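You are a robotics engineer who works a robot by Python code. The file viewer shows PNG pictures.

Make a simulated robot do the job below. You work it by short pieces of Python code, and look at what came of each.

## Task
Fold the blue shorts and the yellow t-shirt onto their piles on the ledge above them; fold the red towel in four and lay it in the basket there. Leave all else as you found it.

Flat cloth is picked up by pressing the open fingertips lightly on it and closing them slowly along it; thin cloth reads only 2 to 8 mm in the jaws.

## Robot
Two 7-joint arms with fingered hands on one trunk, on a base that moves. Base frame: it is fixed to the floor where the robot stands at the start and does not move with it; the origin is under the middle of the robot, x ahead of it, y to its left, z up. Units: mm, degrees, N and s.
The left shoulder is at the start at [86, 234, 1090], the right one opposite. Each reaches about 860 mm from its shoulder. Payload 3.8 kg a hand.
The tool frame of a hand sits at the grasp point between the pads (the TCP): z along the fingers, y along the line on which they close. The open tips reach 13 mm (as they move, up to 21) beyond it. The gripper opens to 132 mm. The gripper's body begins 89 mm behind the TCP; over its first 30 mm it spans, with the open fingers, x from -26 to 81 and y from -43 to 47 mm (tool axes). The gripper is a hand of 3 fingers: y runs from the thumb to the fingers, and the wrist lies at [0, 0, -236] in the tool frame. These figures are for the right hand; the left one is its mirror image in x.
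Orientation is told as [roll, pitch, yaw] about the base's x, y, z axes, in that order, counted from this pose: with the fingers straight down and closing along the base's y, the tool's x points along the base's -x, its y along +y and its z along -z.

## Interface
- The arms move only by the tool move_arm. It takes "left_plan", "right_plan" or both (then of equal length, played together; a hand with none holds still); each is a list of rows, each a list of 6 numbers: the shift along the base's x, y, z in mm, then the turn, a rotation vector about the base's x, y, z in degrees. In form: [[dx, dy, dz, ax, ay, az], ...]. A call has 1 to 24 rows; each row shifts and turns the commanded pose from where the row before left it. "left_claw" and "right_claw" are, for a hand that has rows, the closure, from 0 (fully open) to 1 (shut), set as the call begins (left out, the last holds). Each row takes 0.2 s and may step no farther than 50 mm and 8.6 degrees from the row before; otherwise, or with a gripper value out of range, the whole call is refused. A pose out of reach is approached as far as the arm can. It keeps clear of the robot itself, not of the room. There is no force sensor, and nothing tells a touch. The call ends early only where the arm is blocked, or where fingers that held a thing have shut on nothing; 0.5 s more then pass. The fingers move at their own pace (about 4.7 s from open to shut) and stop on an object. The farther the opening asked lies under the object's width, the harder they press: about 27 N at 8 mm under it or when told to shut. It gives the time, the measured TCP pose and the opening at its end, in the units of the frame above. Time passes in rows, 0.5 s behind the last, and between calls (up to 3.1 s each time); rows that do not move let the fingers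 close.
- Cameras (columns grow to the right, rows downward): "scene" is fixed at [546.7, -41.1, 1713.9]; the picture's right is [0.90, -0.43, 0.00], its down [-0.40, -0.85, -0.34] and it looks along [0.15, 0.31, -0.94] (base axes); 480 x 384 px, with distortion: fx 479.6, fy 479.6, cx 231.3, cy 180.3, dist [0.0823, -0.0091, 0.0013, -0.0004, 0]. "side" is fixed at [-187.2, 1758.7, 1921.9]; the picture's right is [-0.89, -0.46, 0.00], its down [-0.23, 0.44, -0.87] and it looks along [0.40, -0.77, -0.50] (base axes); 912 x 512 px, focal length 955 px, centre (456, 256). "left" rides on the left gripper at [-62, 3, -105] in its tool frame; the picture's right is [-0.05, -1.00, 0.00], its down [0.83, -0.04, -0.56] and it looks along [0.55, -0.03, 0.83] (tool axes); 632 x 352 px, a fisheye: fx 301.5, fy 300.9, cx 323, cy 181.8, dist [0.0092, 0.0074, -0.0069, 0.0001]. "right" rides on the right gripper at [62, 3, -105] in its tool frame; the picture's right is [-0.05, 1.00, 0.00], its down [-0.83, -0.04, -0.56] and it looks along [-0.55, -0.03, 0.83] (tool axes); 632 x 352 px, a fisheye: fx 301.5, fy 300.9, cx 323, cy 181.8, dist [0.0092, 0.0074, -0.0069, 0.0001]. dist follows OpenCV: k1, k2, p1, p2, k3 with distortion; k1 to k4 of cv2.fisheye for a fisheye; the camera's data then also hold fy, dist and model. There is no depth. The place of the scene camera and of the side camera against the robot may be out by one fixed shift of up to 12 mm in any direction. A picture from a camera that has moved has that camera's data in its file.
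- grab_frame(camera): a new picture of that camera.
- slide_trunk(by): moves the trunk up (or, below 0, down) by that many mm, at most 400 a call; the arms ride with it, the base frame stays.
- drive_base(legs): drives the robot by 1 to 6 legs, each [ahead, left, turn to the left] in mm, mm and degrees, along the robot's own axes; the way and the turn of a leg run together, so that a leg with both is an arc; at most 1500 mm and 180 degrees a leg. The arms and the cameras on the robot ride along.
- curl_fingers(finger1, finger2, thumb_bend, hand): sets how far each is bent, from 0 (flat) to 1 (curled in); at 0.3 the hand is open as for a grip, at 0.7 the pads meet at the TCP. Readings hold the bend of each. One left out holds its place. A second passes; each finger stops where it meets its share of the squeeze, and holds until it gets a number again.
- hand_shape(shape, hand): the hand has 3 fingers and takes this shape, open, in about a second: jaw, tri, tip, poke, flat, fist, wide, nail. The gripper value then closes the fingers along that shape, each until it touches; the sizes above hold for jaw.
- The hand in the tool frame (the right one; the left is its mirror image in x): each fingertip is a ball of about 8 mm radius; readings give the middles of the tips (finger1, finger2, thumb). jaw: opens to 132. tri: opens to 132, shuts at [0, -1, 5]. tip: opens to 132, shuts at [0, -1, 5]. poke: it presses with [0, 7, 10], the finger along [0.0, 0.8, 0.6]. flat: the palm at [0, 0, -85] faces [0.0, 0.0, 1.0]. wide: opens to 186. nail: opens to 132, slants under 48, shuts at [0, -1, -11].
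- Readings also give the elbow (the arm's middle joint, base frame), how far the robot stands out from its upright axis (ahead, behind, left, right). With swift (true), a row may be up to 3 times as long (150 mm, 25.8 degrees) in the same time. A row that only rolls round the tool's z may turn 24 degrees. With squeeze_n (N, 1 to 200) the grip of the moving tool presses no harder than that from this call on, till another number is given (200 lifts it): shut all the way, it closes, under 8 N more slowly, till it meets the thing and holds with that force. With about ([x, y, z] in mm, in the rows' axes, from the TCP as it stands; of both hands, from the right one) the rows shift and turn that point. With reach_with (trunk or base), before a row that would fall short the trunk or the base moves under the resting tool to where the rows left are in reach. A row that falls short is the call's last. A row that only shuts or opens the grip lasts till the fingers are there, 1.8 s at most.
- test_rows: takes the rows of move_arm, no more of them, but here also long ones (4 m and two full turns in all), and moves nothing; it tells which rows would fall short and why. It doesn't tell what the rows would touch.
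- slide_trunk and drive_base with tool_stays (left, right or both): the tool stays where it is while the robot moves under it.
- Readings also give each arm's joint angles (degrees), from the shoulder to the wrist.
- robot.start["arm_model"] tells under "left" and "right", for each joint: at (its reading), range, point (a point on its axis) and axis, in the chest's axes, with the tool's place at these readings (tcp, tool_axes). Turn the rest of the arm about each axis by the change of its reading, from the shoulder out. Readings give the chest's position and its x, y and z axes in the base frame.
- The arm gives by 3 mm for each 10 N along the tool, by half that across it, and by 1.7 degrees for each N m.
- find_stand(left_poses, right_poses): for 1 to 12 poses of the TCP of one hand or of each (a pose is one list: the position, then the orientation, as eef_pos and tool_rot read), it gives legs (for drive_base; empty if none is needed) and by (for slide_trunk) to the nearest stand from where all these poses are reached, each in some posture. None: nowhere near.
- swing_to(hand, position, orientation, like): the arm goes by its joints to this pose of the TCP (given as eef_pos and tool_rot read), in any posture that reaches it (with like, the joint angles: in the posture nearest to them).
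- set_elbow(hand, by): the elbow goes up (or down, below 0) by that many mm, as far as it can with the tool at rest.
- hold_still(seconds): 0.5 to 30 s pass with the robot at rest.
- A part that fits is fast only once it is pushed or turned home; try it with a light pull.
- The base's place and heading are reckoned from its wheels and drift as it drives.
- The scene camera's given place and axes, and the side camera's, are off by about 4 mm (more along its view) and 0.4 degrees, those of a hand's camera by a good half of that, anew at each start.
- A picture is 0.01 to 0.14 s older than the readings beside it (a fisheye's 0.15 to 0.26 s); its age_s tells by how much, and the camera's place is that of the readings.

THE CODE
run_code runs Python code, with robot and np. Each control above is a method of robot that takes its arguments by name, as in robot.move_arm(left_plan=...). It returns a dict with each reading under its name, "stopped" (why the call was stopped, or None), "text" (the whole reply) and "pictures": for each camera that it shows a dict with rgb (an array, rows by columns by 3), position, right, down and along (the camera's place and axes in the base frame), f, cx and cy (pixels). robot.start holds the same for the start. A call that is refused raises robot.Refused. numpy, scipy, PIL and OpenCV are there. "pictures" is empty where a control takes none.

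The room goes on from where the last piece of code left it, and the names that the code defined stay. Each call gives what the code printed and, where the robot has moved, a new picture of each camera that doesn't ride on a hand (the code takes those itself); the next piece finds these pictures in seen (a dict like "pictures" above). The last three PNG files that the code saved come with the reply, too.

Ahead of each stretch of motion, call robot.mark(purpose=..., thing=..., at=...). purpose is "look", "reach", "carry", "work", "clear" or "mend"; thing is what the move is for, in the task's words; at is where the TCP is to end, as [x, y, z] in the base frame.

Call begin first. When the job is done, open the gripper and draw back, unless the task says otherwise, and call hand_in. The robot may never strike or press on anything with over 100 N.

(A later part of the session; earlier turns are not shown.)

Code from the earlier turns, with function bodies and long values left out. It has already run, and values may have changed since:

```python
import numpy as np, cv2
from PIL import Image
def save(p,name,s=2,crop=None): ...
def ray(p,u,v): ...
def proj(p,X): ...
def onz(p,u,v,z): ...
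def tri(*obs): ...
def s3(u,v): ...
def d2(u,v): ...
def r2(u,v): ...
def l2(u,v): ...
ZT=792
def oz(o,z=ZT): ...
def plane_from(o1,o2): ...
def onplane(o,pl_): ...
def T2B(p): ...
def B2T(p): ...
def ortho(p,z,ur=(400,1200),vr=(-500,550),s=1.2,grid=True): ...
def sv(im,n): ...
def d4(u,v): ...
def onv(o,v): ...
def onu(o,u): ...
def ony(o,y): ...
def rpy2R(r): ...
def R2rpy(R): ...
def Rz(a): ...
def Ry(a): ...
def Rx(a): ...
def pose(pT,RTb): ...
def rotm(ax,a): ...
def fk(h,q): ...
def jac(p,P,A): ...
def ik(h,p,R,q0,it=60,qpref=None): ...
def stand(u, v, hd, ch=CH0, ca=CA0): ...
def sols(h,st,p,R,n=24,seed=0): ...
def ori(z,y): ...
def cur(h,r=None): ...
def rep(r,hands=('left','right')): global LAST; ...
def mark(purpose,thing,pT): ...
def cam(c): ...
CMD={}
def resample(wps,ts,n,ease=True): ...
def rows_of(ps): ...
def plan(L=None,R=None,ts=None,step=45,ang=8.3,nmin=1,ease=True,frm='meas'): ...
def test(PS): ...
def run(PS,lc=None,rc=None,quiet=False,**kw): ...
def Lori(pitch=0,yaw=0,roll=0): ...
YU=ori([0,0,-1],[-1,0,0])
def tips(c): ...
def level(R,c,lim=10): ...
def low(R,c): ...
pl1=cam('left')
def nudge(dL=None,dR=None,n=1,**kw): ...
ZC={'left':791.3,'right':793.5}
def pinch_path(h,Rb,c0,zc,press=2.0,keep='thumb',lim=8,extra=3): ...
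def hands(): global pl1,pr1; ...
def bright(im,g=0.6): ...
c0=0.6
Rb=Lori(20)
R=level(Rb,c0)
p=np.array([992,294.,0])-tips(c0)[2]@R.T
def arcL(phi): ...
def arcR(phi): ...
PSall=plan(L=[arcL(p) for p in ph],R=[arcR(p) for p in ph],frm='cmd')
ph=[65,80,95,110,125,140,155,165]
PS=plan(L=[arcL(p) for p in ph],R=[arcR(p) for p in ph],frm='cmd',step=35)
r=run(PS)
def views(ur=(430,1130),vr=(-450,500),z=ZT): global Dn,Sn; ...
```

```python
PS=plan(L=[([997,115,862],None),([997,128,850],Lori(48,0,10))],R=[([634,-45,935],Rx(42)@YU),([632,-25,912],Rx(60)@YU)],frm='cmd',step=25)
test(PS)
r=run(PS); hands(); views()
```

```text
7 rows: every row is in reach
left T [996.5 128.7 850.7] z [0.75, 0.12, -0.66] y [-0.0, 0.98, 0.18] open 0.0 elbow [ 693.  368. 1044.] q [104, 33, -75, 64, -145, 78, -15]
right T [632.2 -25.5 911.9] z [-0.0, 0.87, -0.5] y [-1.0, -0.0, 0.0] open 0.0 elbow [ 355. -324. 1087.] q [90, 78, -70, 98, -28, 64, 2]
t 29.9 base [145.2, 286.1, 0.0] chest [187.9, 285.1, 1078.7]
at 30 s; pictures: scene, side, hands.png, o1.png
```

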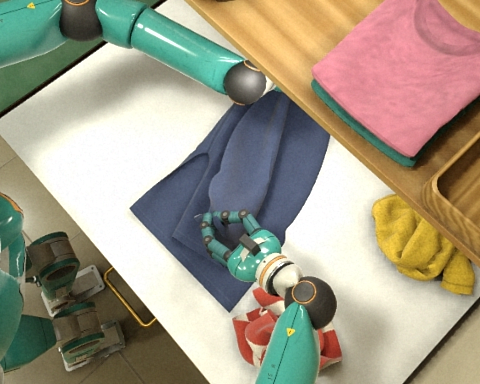

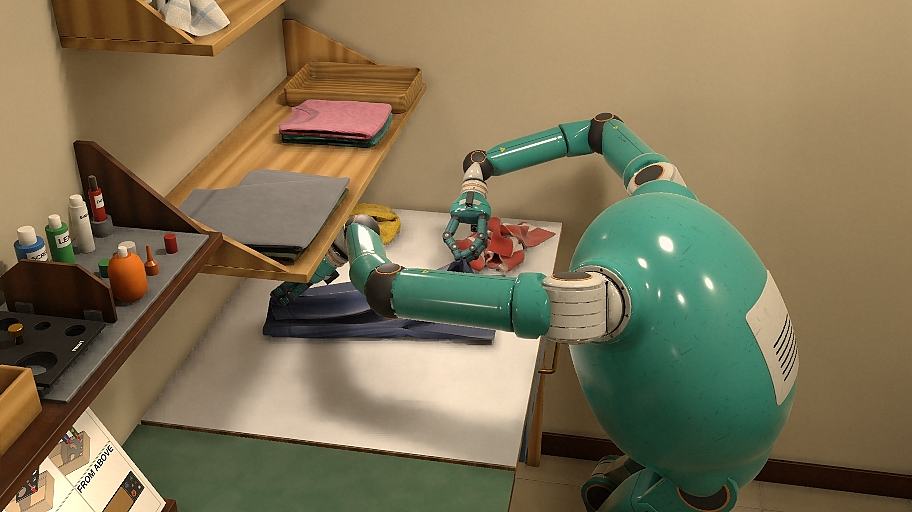

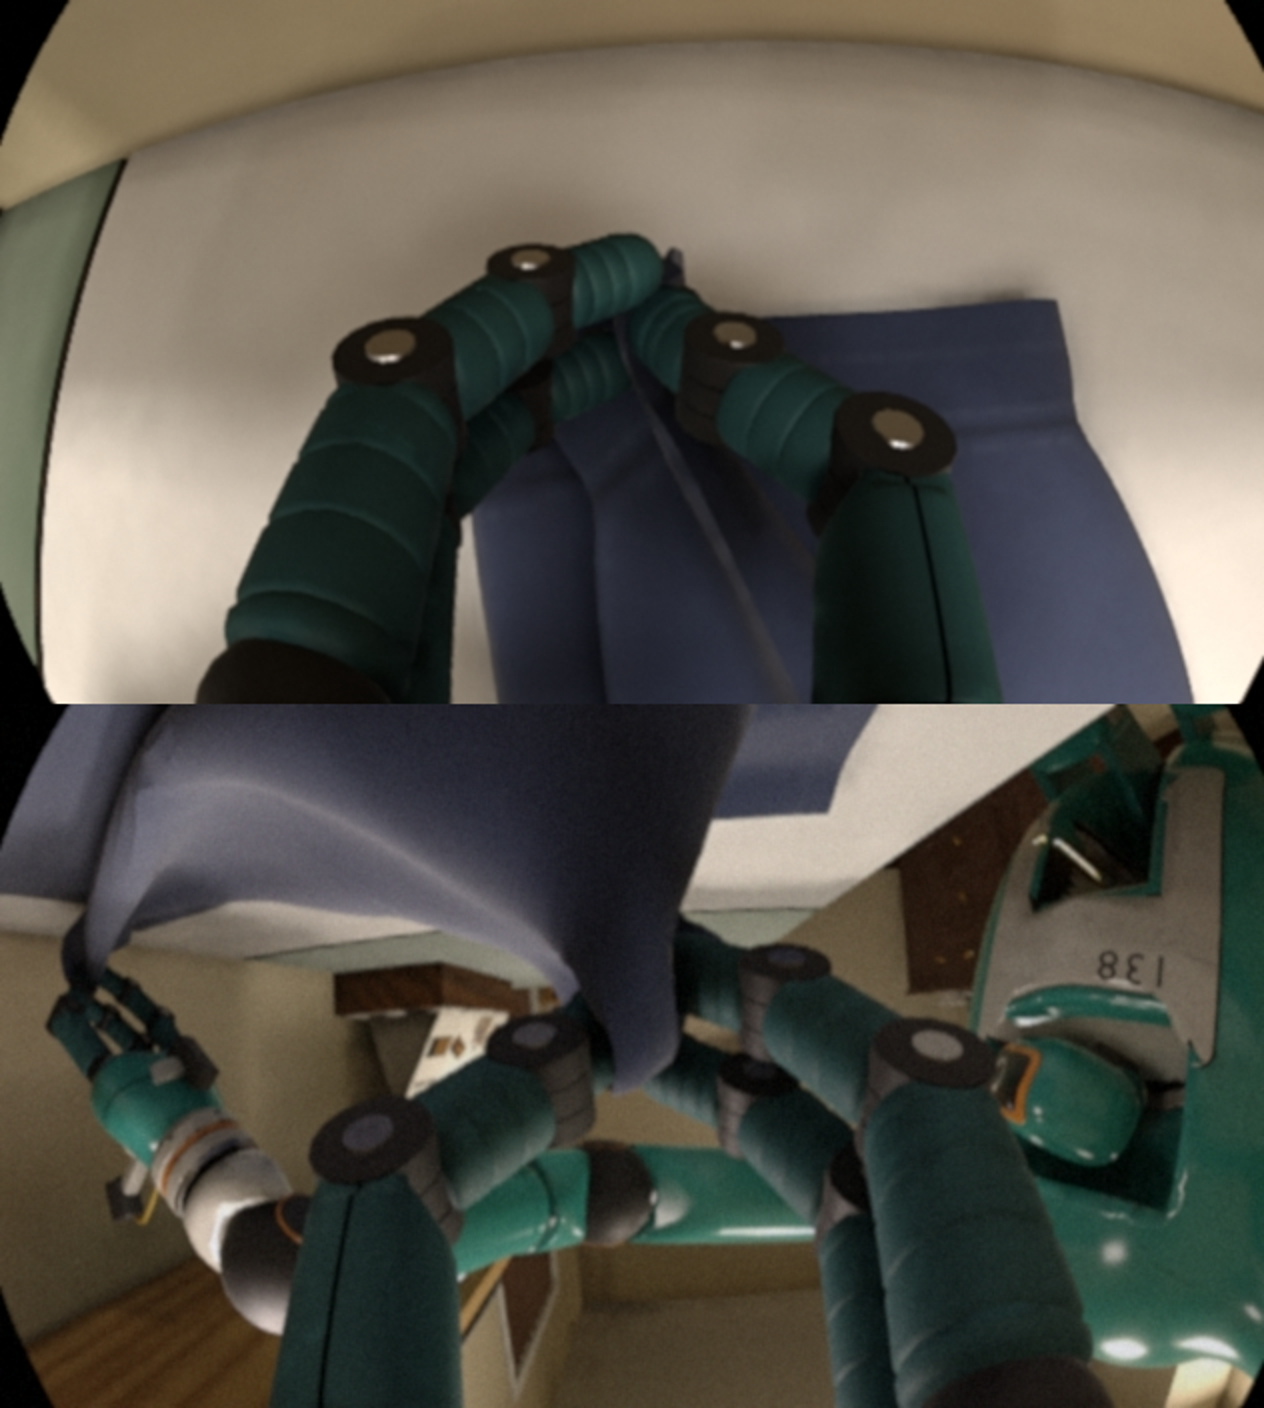

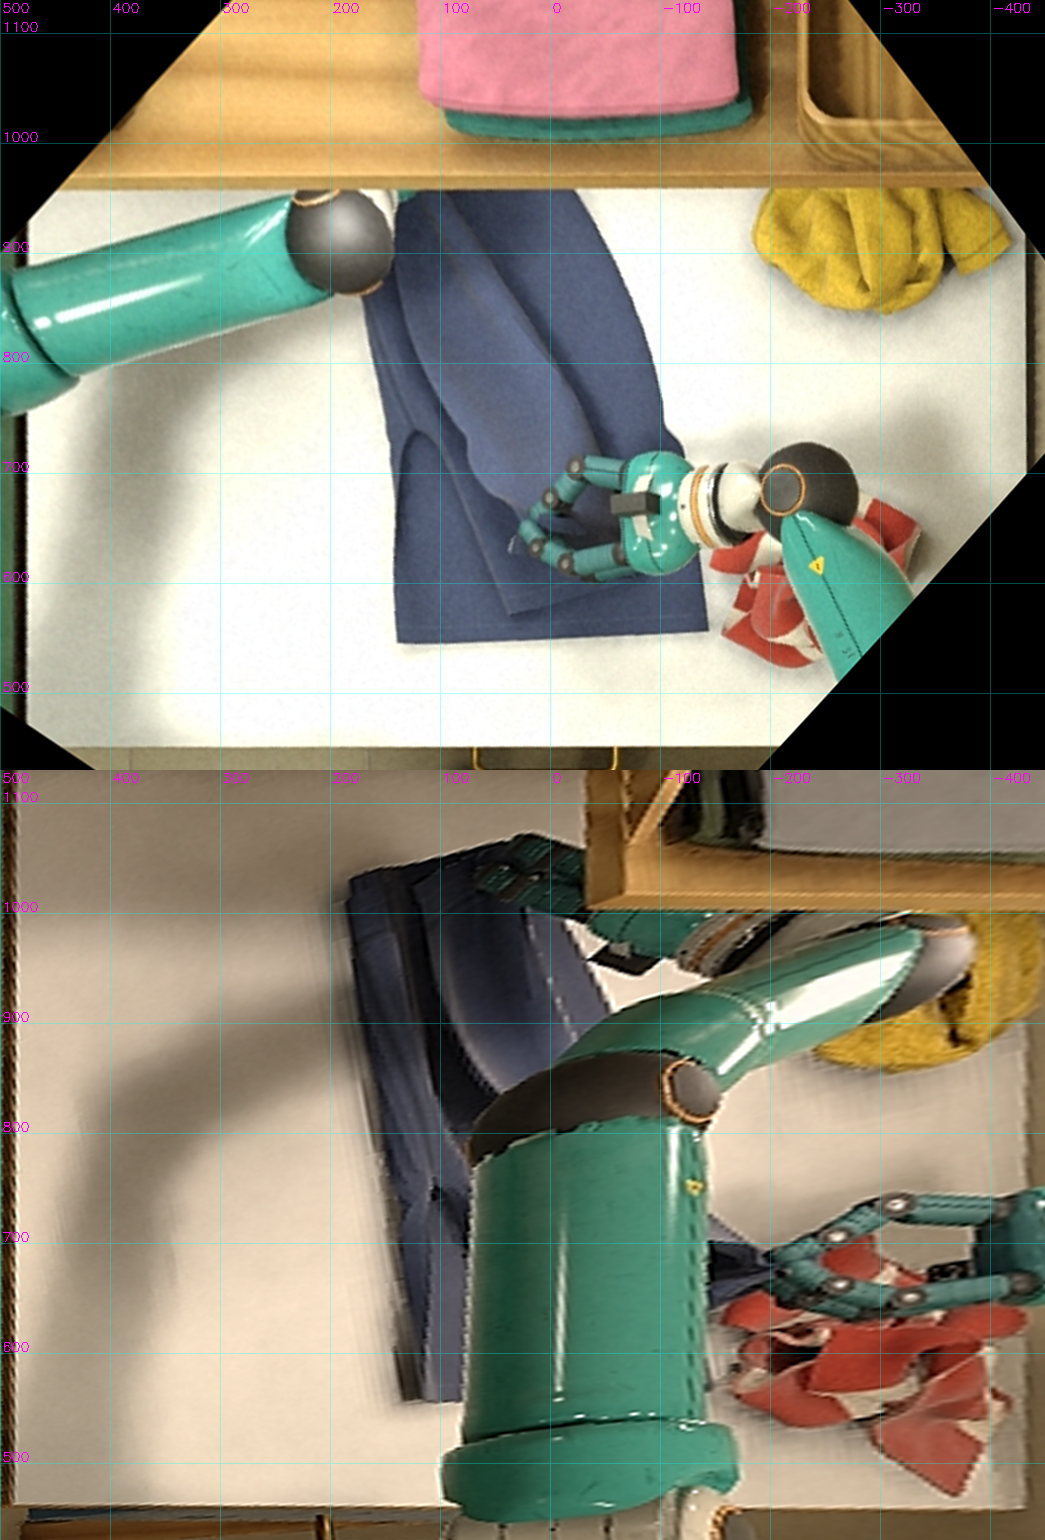

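```python
mark('mend','blue shorts',[625,140,1045])
PS=plan(L=[([995,160,885],Lori(52,0,8)),([992,200,900],Lori(55,0,5))],R=[([628,50,1000],Rx(65)@YU),([622,150,1045],Rx(72)@YU)],frm='cmd',step=35)
test(PS)
r=run(PS); hands(); views()
```

```text
8 rows: every row is in reach
left T [991.3 200.5 899.8] z [0.82, 0.06, -0.57] y [-0.0, 1.0, 0.1] open 0.0 elbow [ 697.  467. 1064.] q [101, 51, -73, 88, -150, 79, -8]
right T [ 622.   150.4 1045.1] z [-0.0, 0.95, -0.3] y [-1.0, -0.0, 0.0] open 0.0 elbow [ 418. -292. 1110.] q [103, 68, -67, 114, -24, 42, 23]
t 32.3 base [145.2, 286.1, 0.0] chest [187.8, 285.2, 1079.5]
at 34 s; pictures: scene, side, hands.png, o1.png
```

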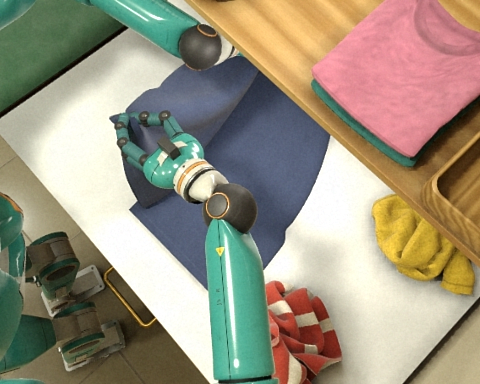

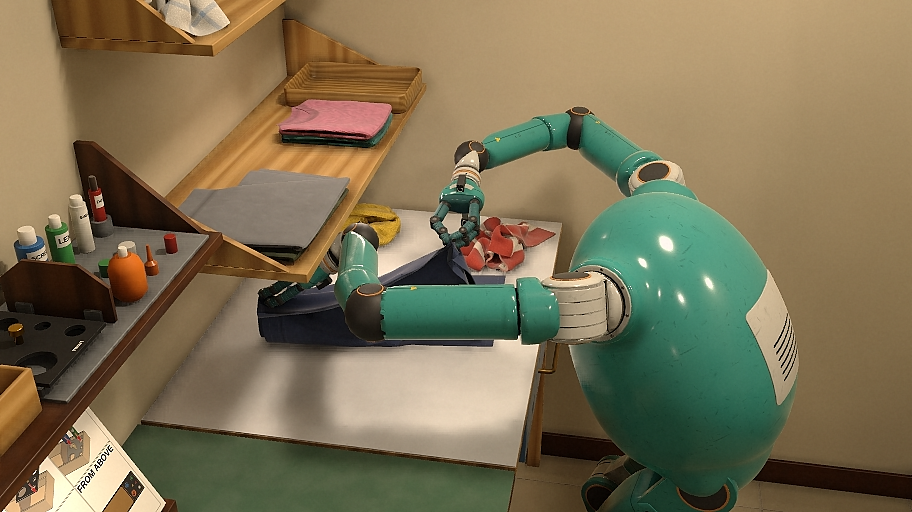

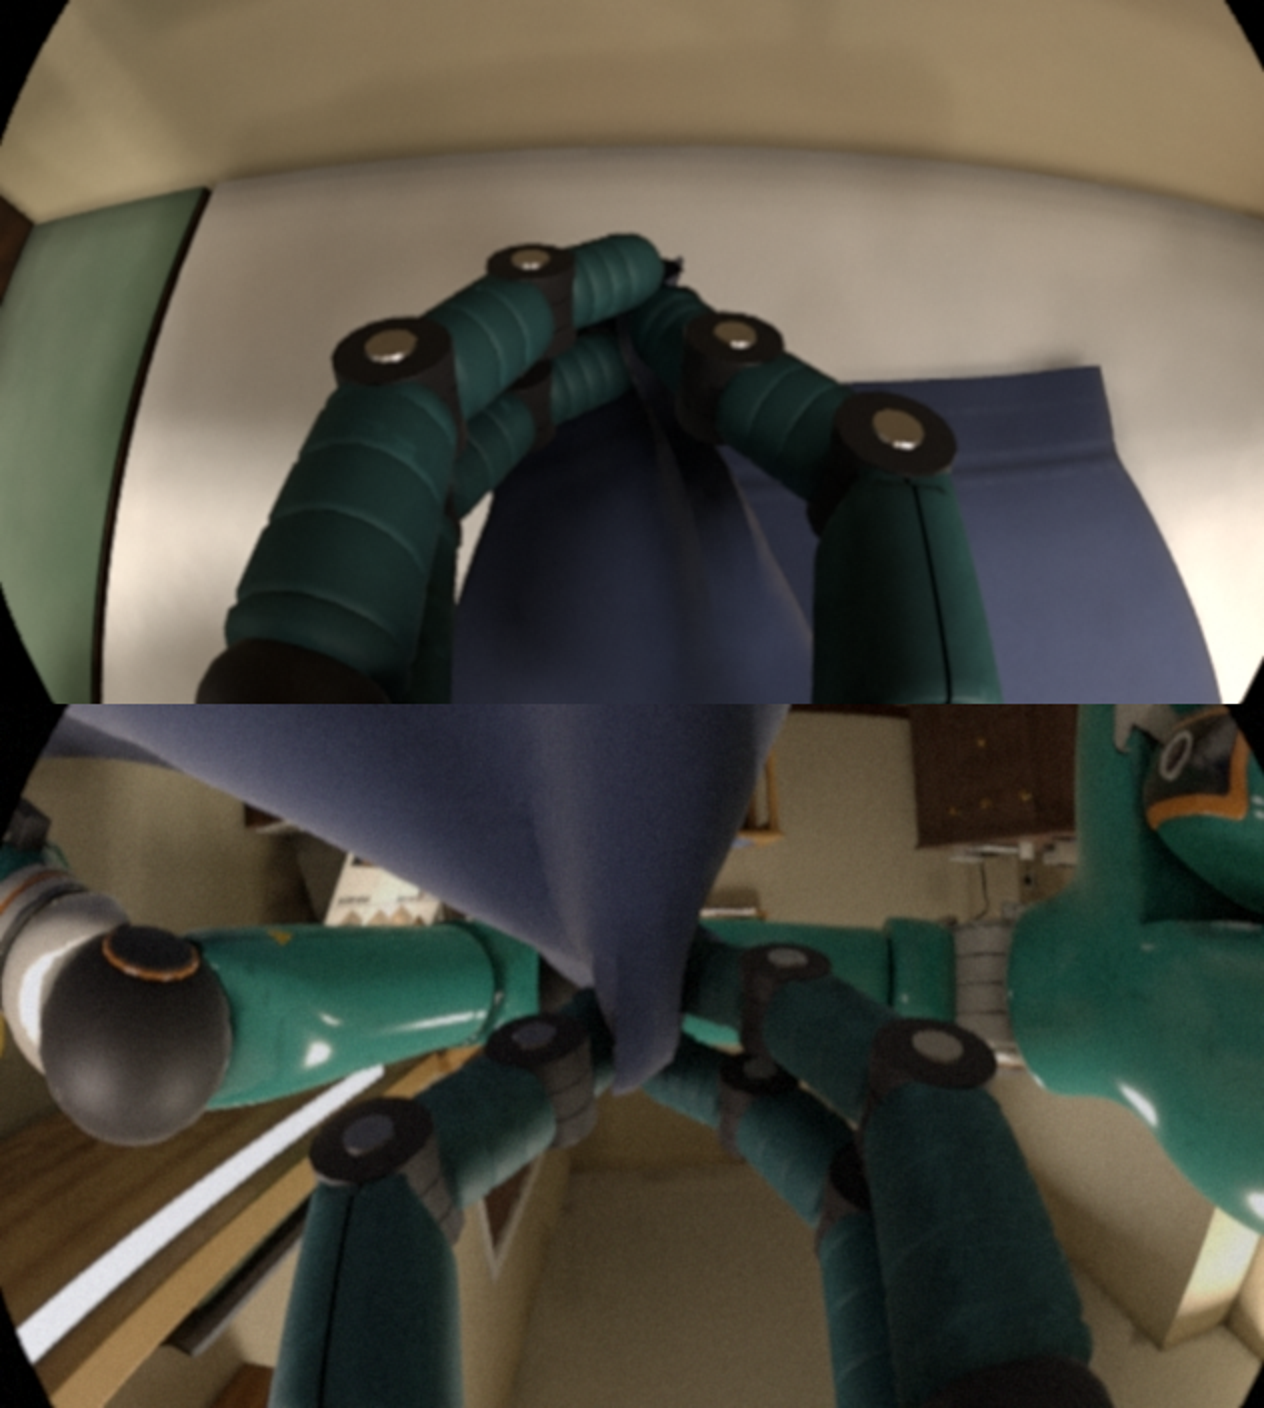

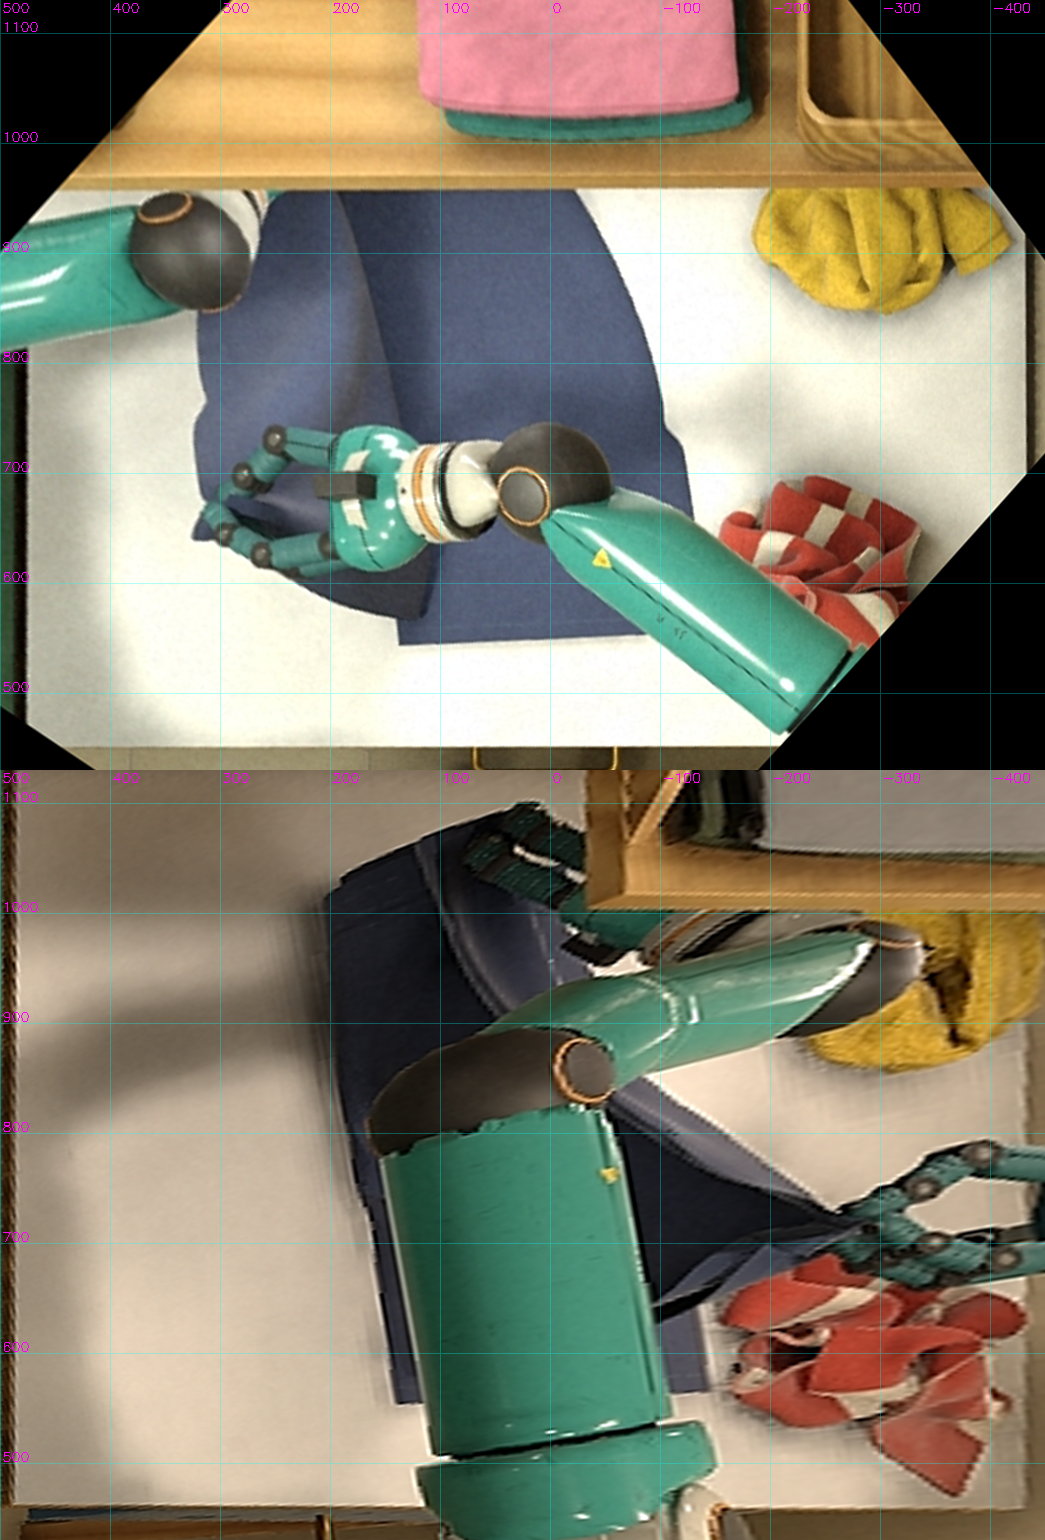

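```python
mark('work','blue shorts',[632,-10,897])
PS=plan(L=[([992,208,900],None),([993,188,893],None),([996,145,865],Lori(52,0,8)),([999,110,838],Lori(48,0,10))],
        R=[([614,200,1050],None),([616,165,1025],None),([622,70,948],None),([628,-5,897],None)],frm='cmd',step=28)
test(PS)
r=run(PS); hands(); views()
```

```text
16 rows: every row is in reach
left T [997.9 109.5 838.6] z [0.74, 0.12, -0.66] y [0.0, 0.98, 0.18] open 0.0 elbow [ 684.  344. 1038.] q [104, 29, -75, 57, -146, 75, -16]
right T [627.5  -5.7 897.2] z [-0.0, 0.95, -0.31] y [-1.0, -0.0, 0.01] open 0.0 elbow [ 353. -321. 1044.] q [79, 74, -64, 96, -21, 64, -6]
t 37.6 base [145.2, 286.1, 0.0] chest [187.3, 285.3, 1080.6]
at 38 s; pictures: scene, side, hands.png, o1.png
```

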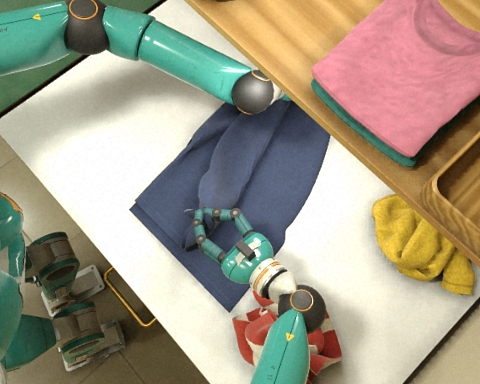

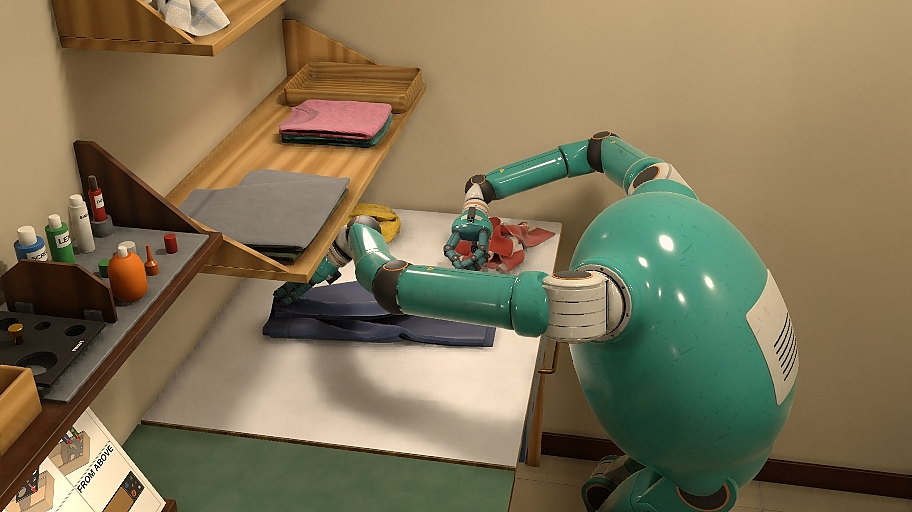

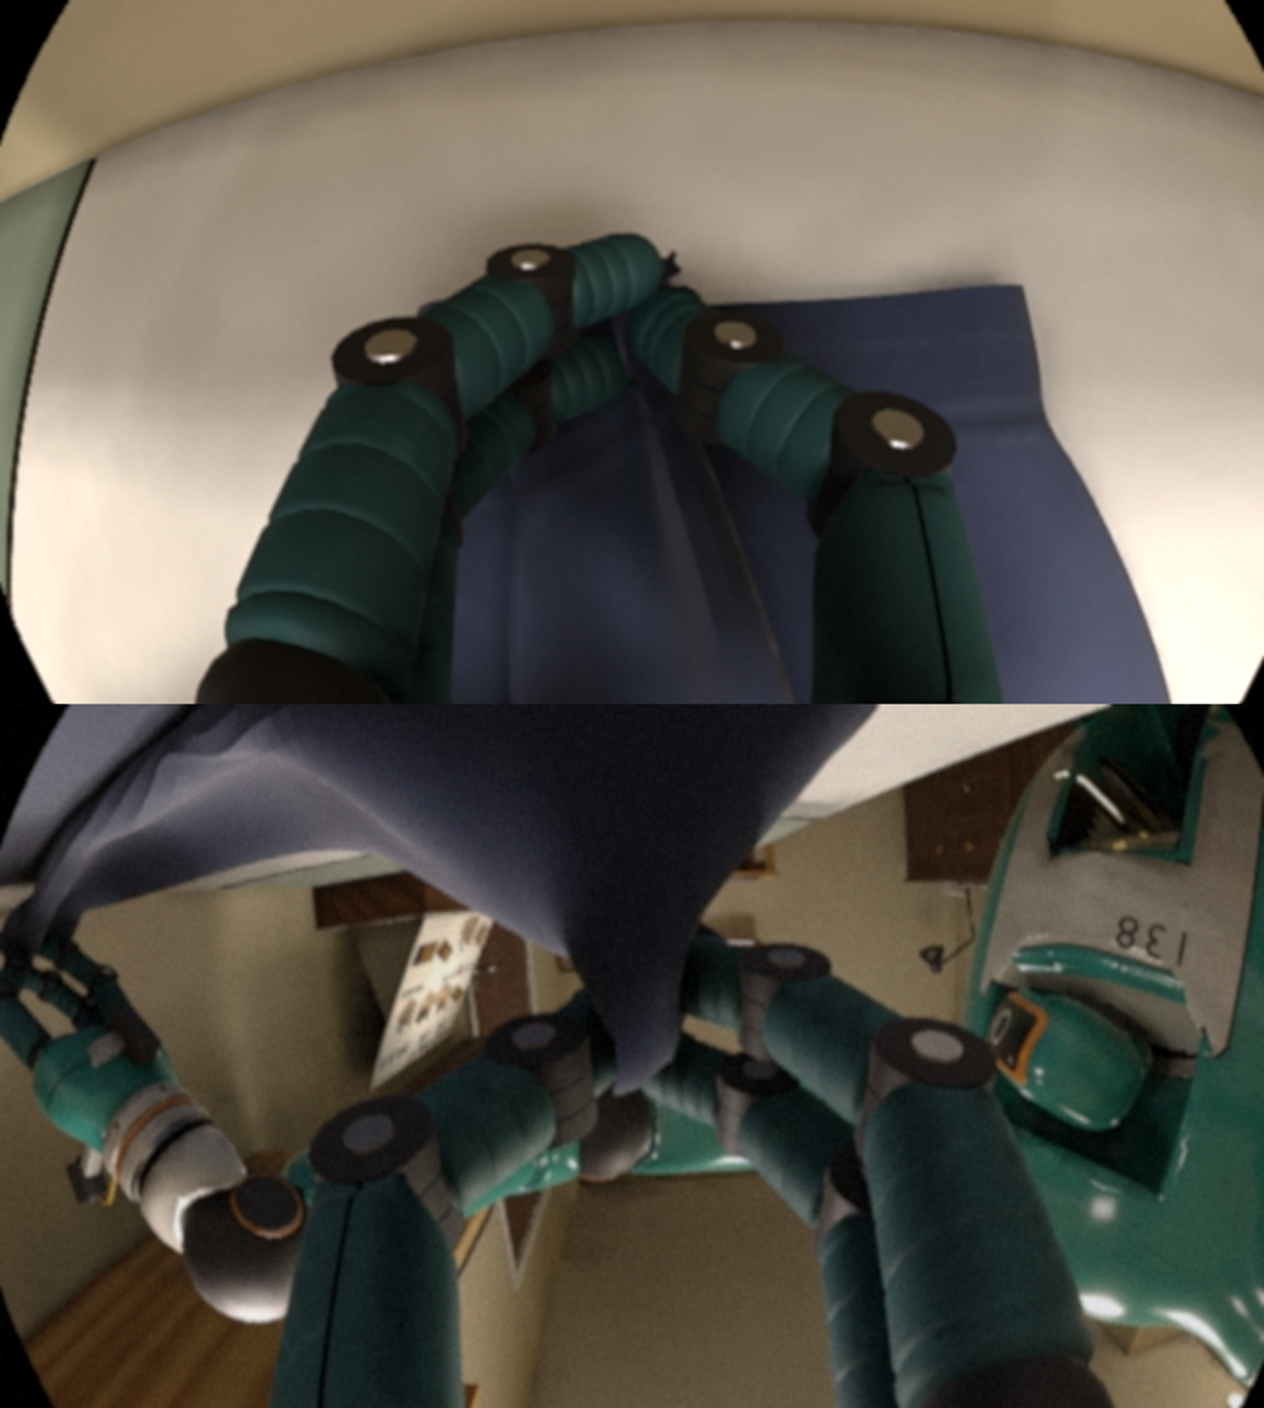

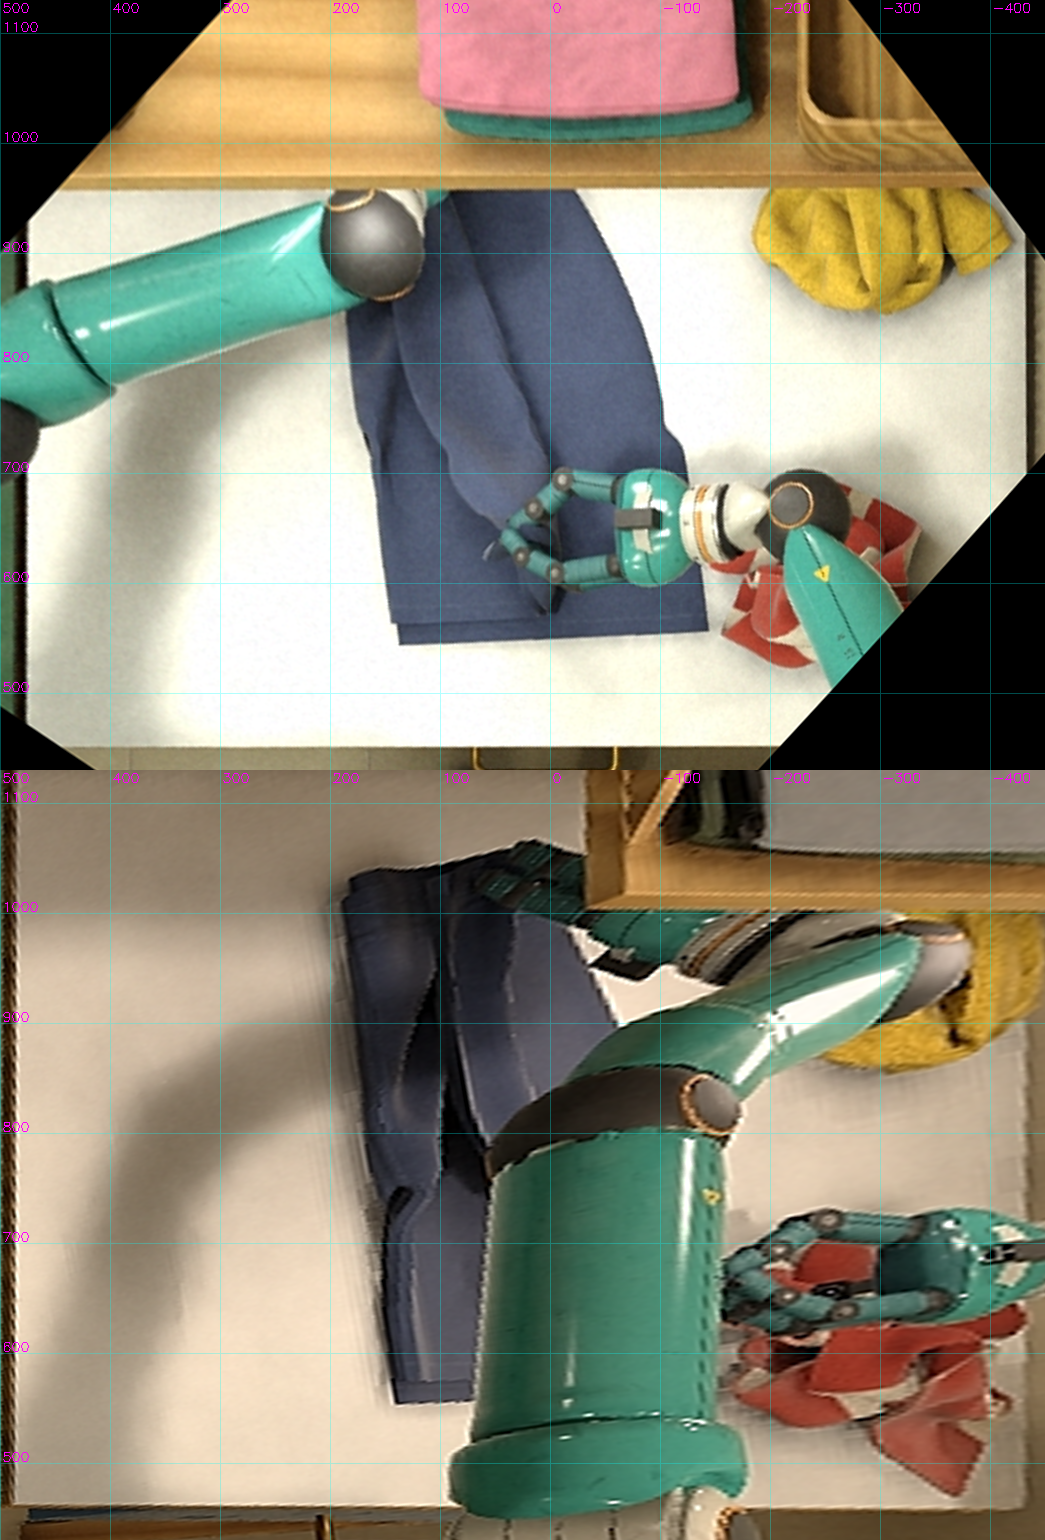

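```python
PS=plan(L=[([1003,92,832],Lori(45,0,0))],R=[([618,-68,882],Rx(60)@YU)],frm='cmd',step=20)
r=run(PS)
mark('clear','blue shorts',[1003,70,860])
PS=plan(L=[([1003,85,834],None),([1003,60,845],None)],R=[([618,-72,884],None),([618,-85,905],None)],ts=[0,.5,1],nmin=11,frm='cmd',ease=False)
r=run(PS,lc=.55,rc=.55); hands(); views()
```

```text
left T [1002.    92.2  831.8] z [0.7, 0.0, -0.71] y [0.0, 1.0, 0.0] open 0.0 elbow [ 686.  349. 1033.] q [102, 29, -71, 56, -143, 69, -14]
right T [618.6 -68.2 882.3] z [-0.0, 0.87, -0.5] y [-1.0, 0.0, 0.01] open 0.0 elbow [ 335. -331. 1077.] q [84, 80, -69, 94, -28, 68, -5]
t 39.0 base [145.2, 286.1, 0.0] chest [187.9, 285.4, 1079.7]
left T [1002.1   60.3  845.2] z [0.7, 0.0, -0.71] y [0.0, 1.0, 0.0] open 59.8 elbow [ 675.  309. 1042.] q [106, 23, -71, 46, -141, 68, -17]
right T [618.1 -85.3 905.2] z [-0.0, 0.87, -0.5] y [-1.0, 0.0, 0.01] open 59.0 elbow [ 330. -332. 1088.] q [85, 82, -67, 93, -27, 72, -4]
t 42.3 base [145.2, 286.1, 0.0] chest [187.8, 285.1, 1079.8]
at 42 s; pictures: scene, side, hands.png, o1.png
```

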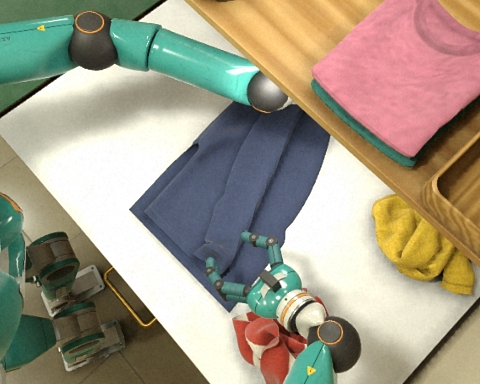

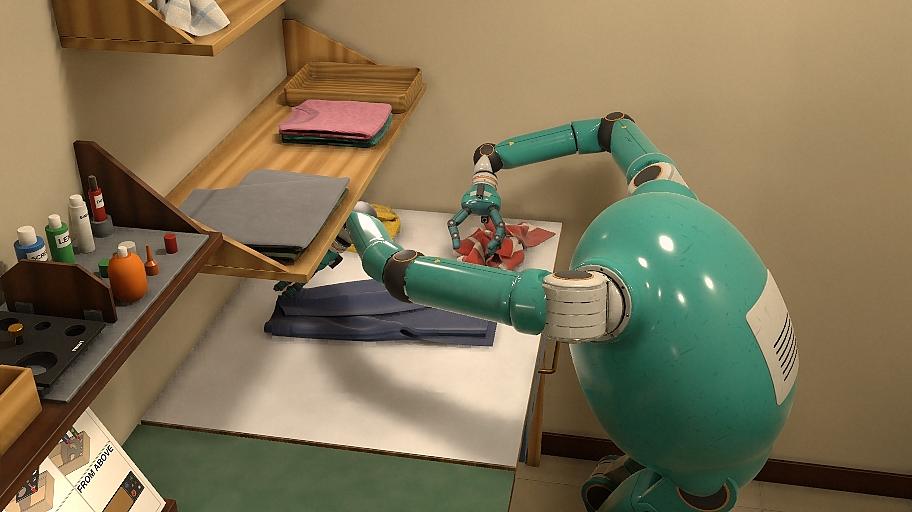

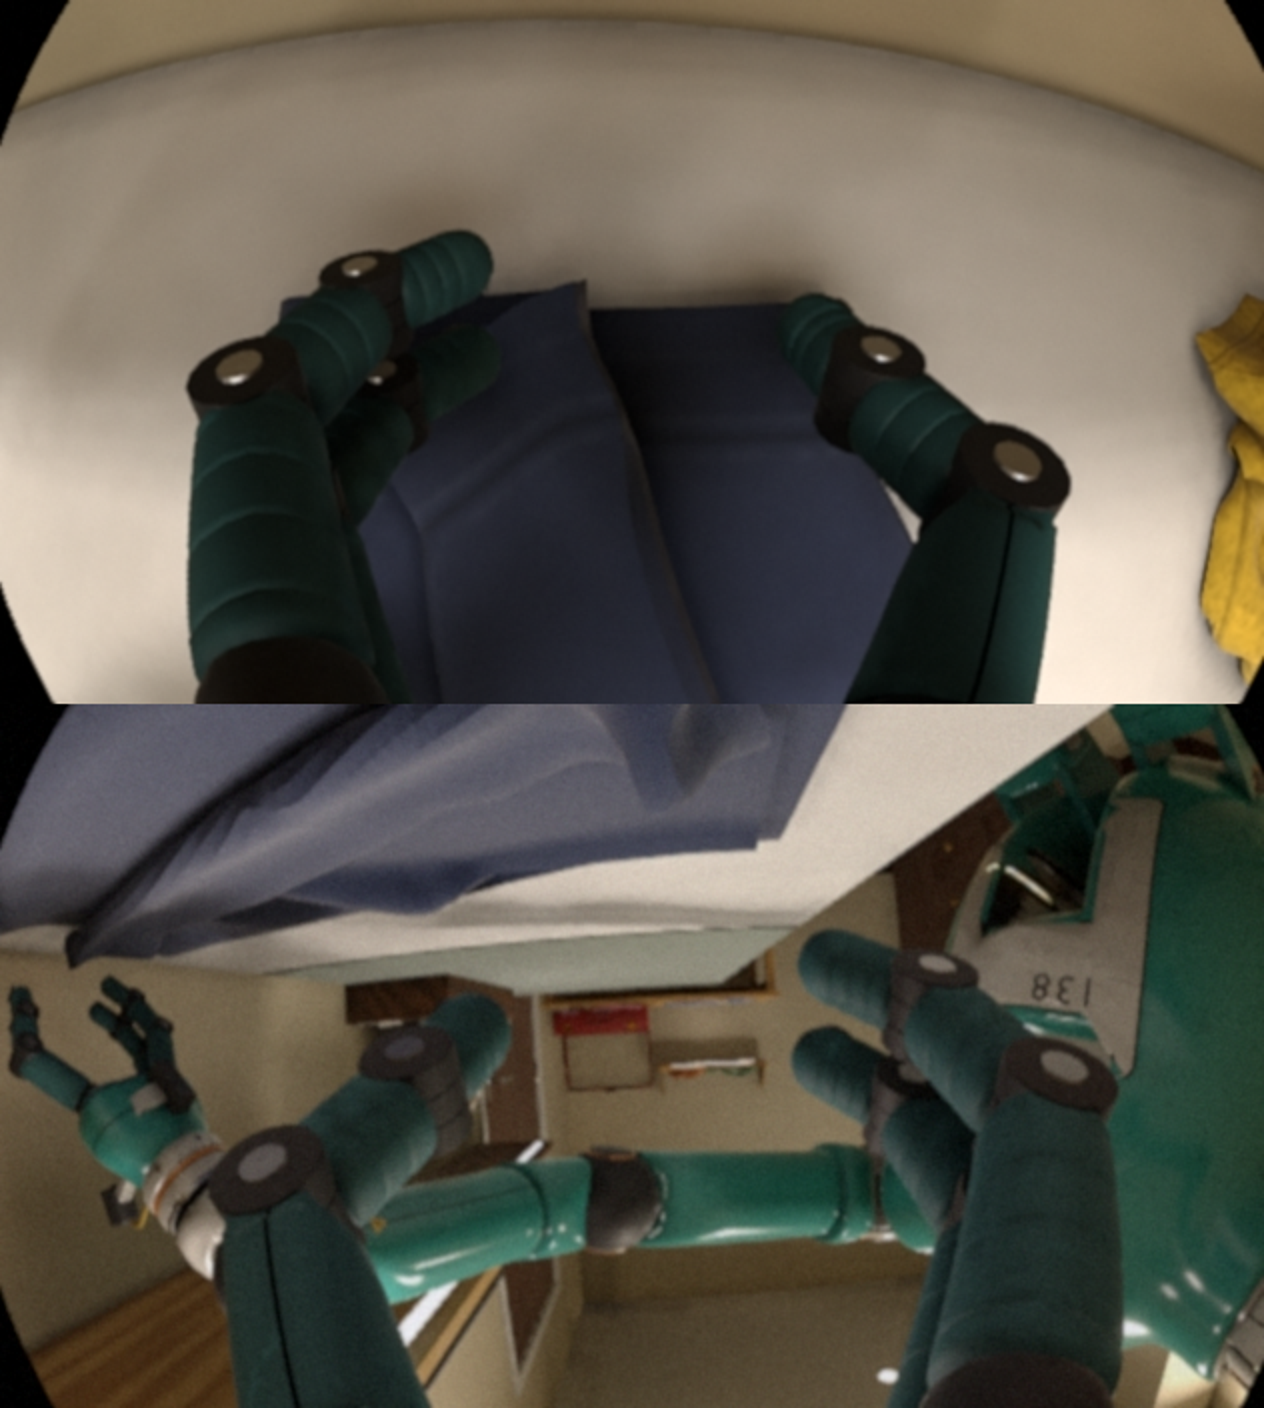

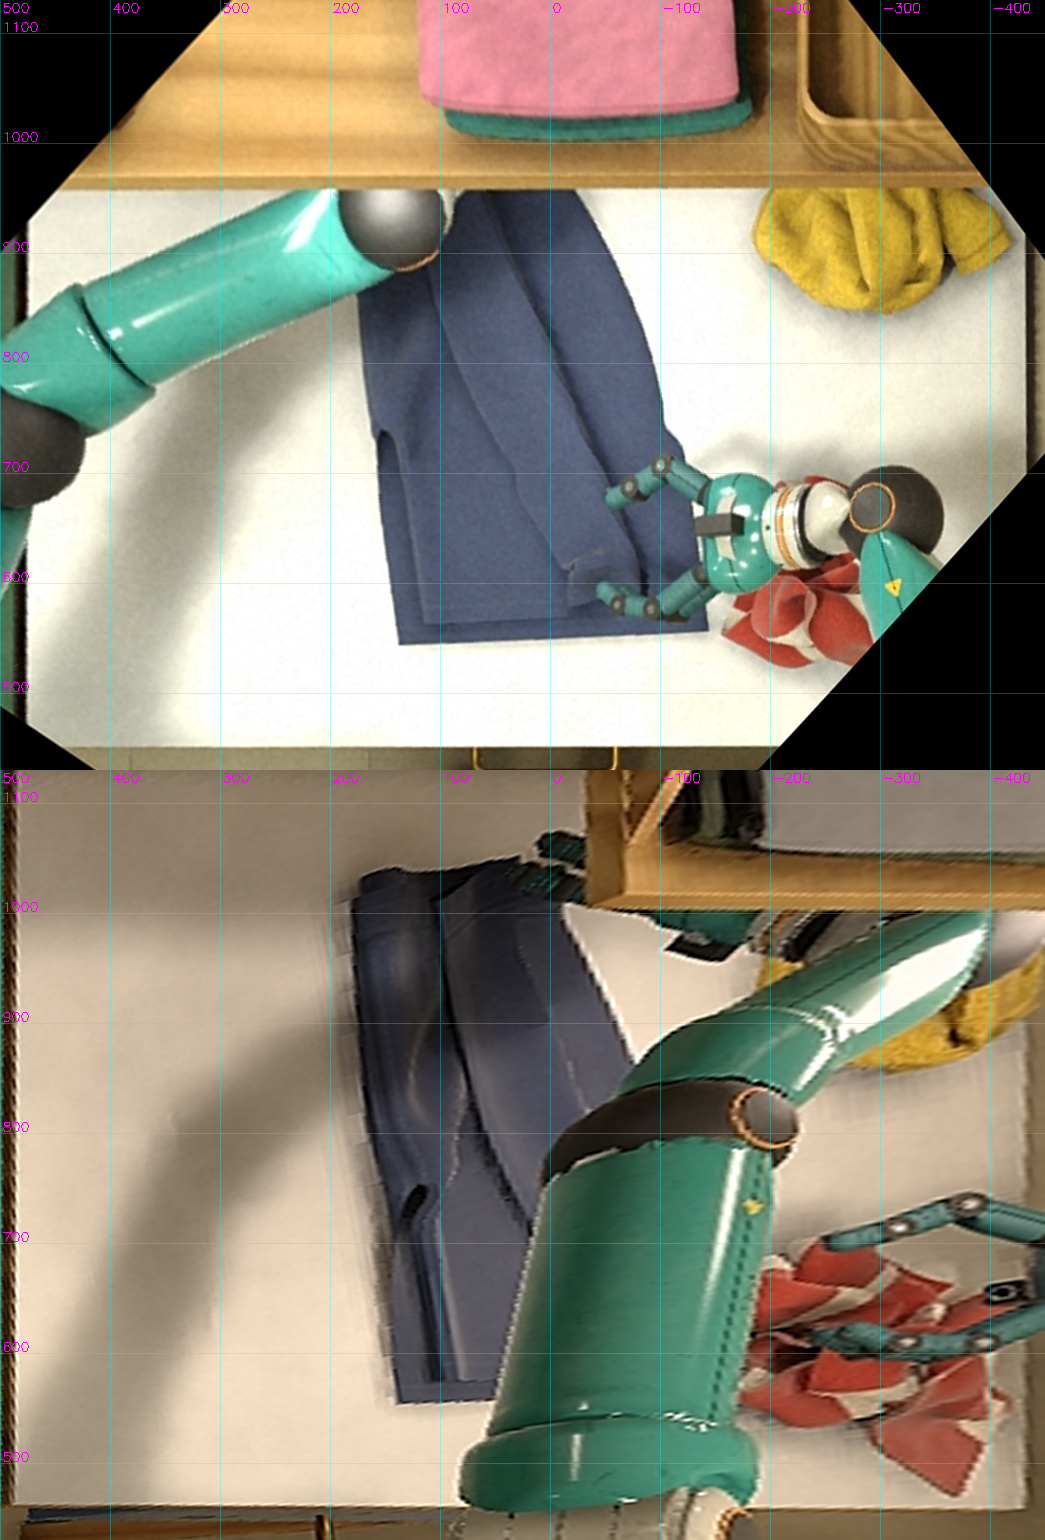

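```python
def zoom(p,box,s,name,g=0.6,pts=None):
    im=bright(p['rgb'][box[1]:box[3],box[0]:box[2]],g)
    im=cv2.resize(im,None,fx=s,fy=s,interpolation=cv2.INTER_CUBIC)
    st=10 if s>=5 else 20
    for x in range(int(np.ceil(box[0]/st)*st),box[2],st):
        X=int((x-box[0]+.5)*s); cv2.line(im,(X,0),(X,8),(255,255,0),1)
        if x%(2*st)==0: cv2.putText(im,str(x),(X-12,20),0,.42,(255,255,0),1)
    for y in range(int(np.ceil(box[1]/st)*st),box[3],st):
        Y=int((y-box[1]+.5)*s); cv2.line(im,(0,Y),(8,Y),(255,255,0),1)
        if y%(2*st)==0: cv2.putText(im,str(y),(10,Y+4),0,.42,(255,255,0),1)
    if pts is not None:
        for i,q in enumerate(proj(p,T2B(np.array(pts,float)))):
            c=(int((q[0]-box[0]+.5)*s),int((q[1]-box[1]+.5)*s)); cv2.circle(im,c,4,(0,255,0),1); cv2.putText(im,str(i),(c[0]+5,c[1]-3),0,.45,(0,255,0),1)
    if name: sv(im,name)
    return im
_=zoom(Dn,(250,255,510,360),6,'a.png',.5); _=zoom(Sn,(120,90,340,320),5,'b.png',.6); _=zoom(pl1,(60,100,480,352),3,'c.png',.5)
```

```text
at 42 s; pictures: a.png, b.png, c.png
```

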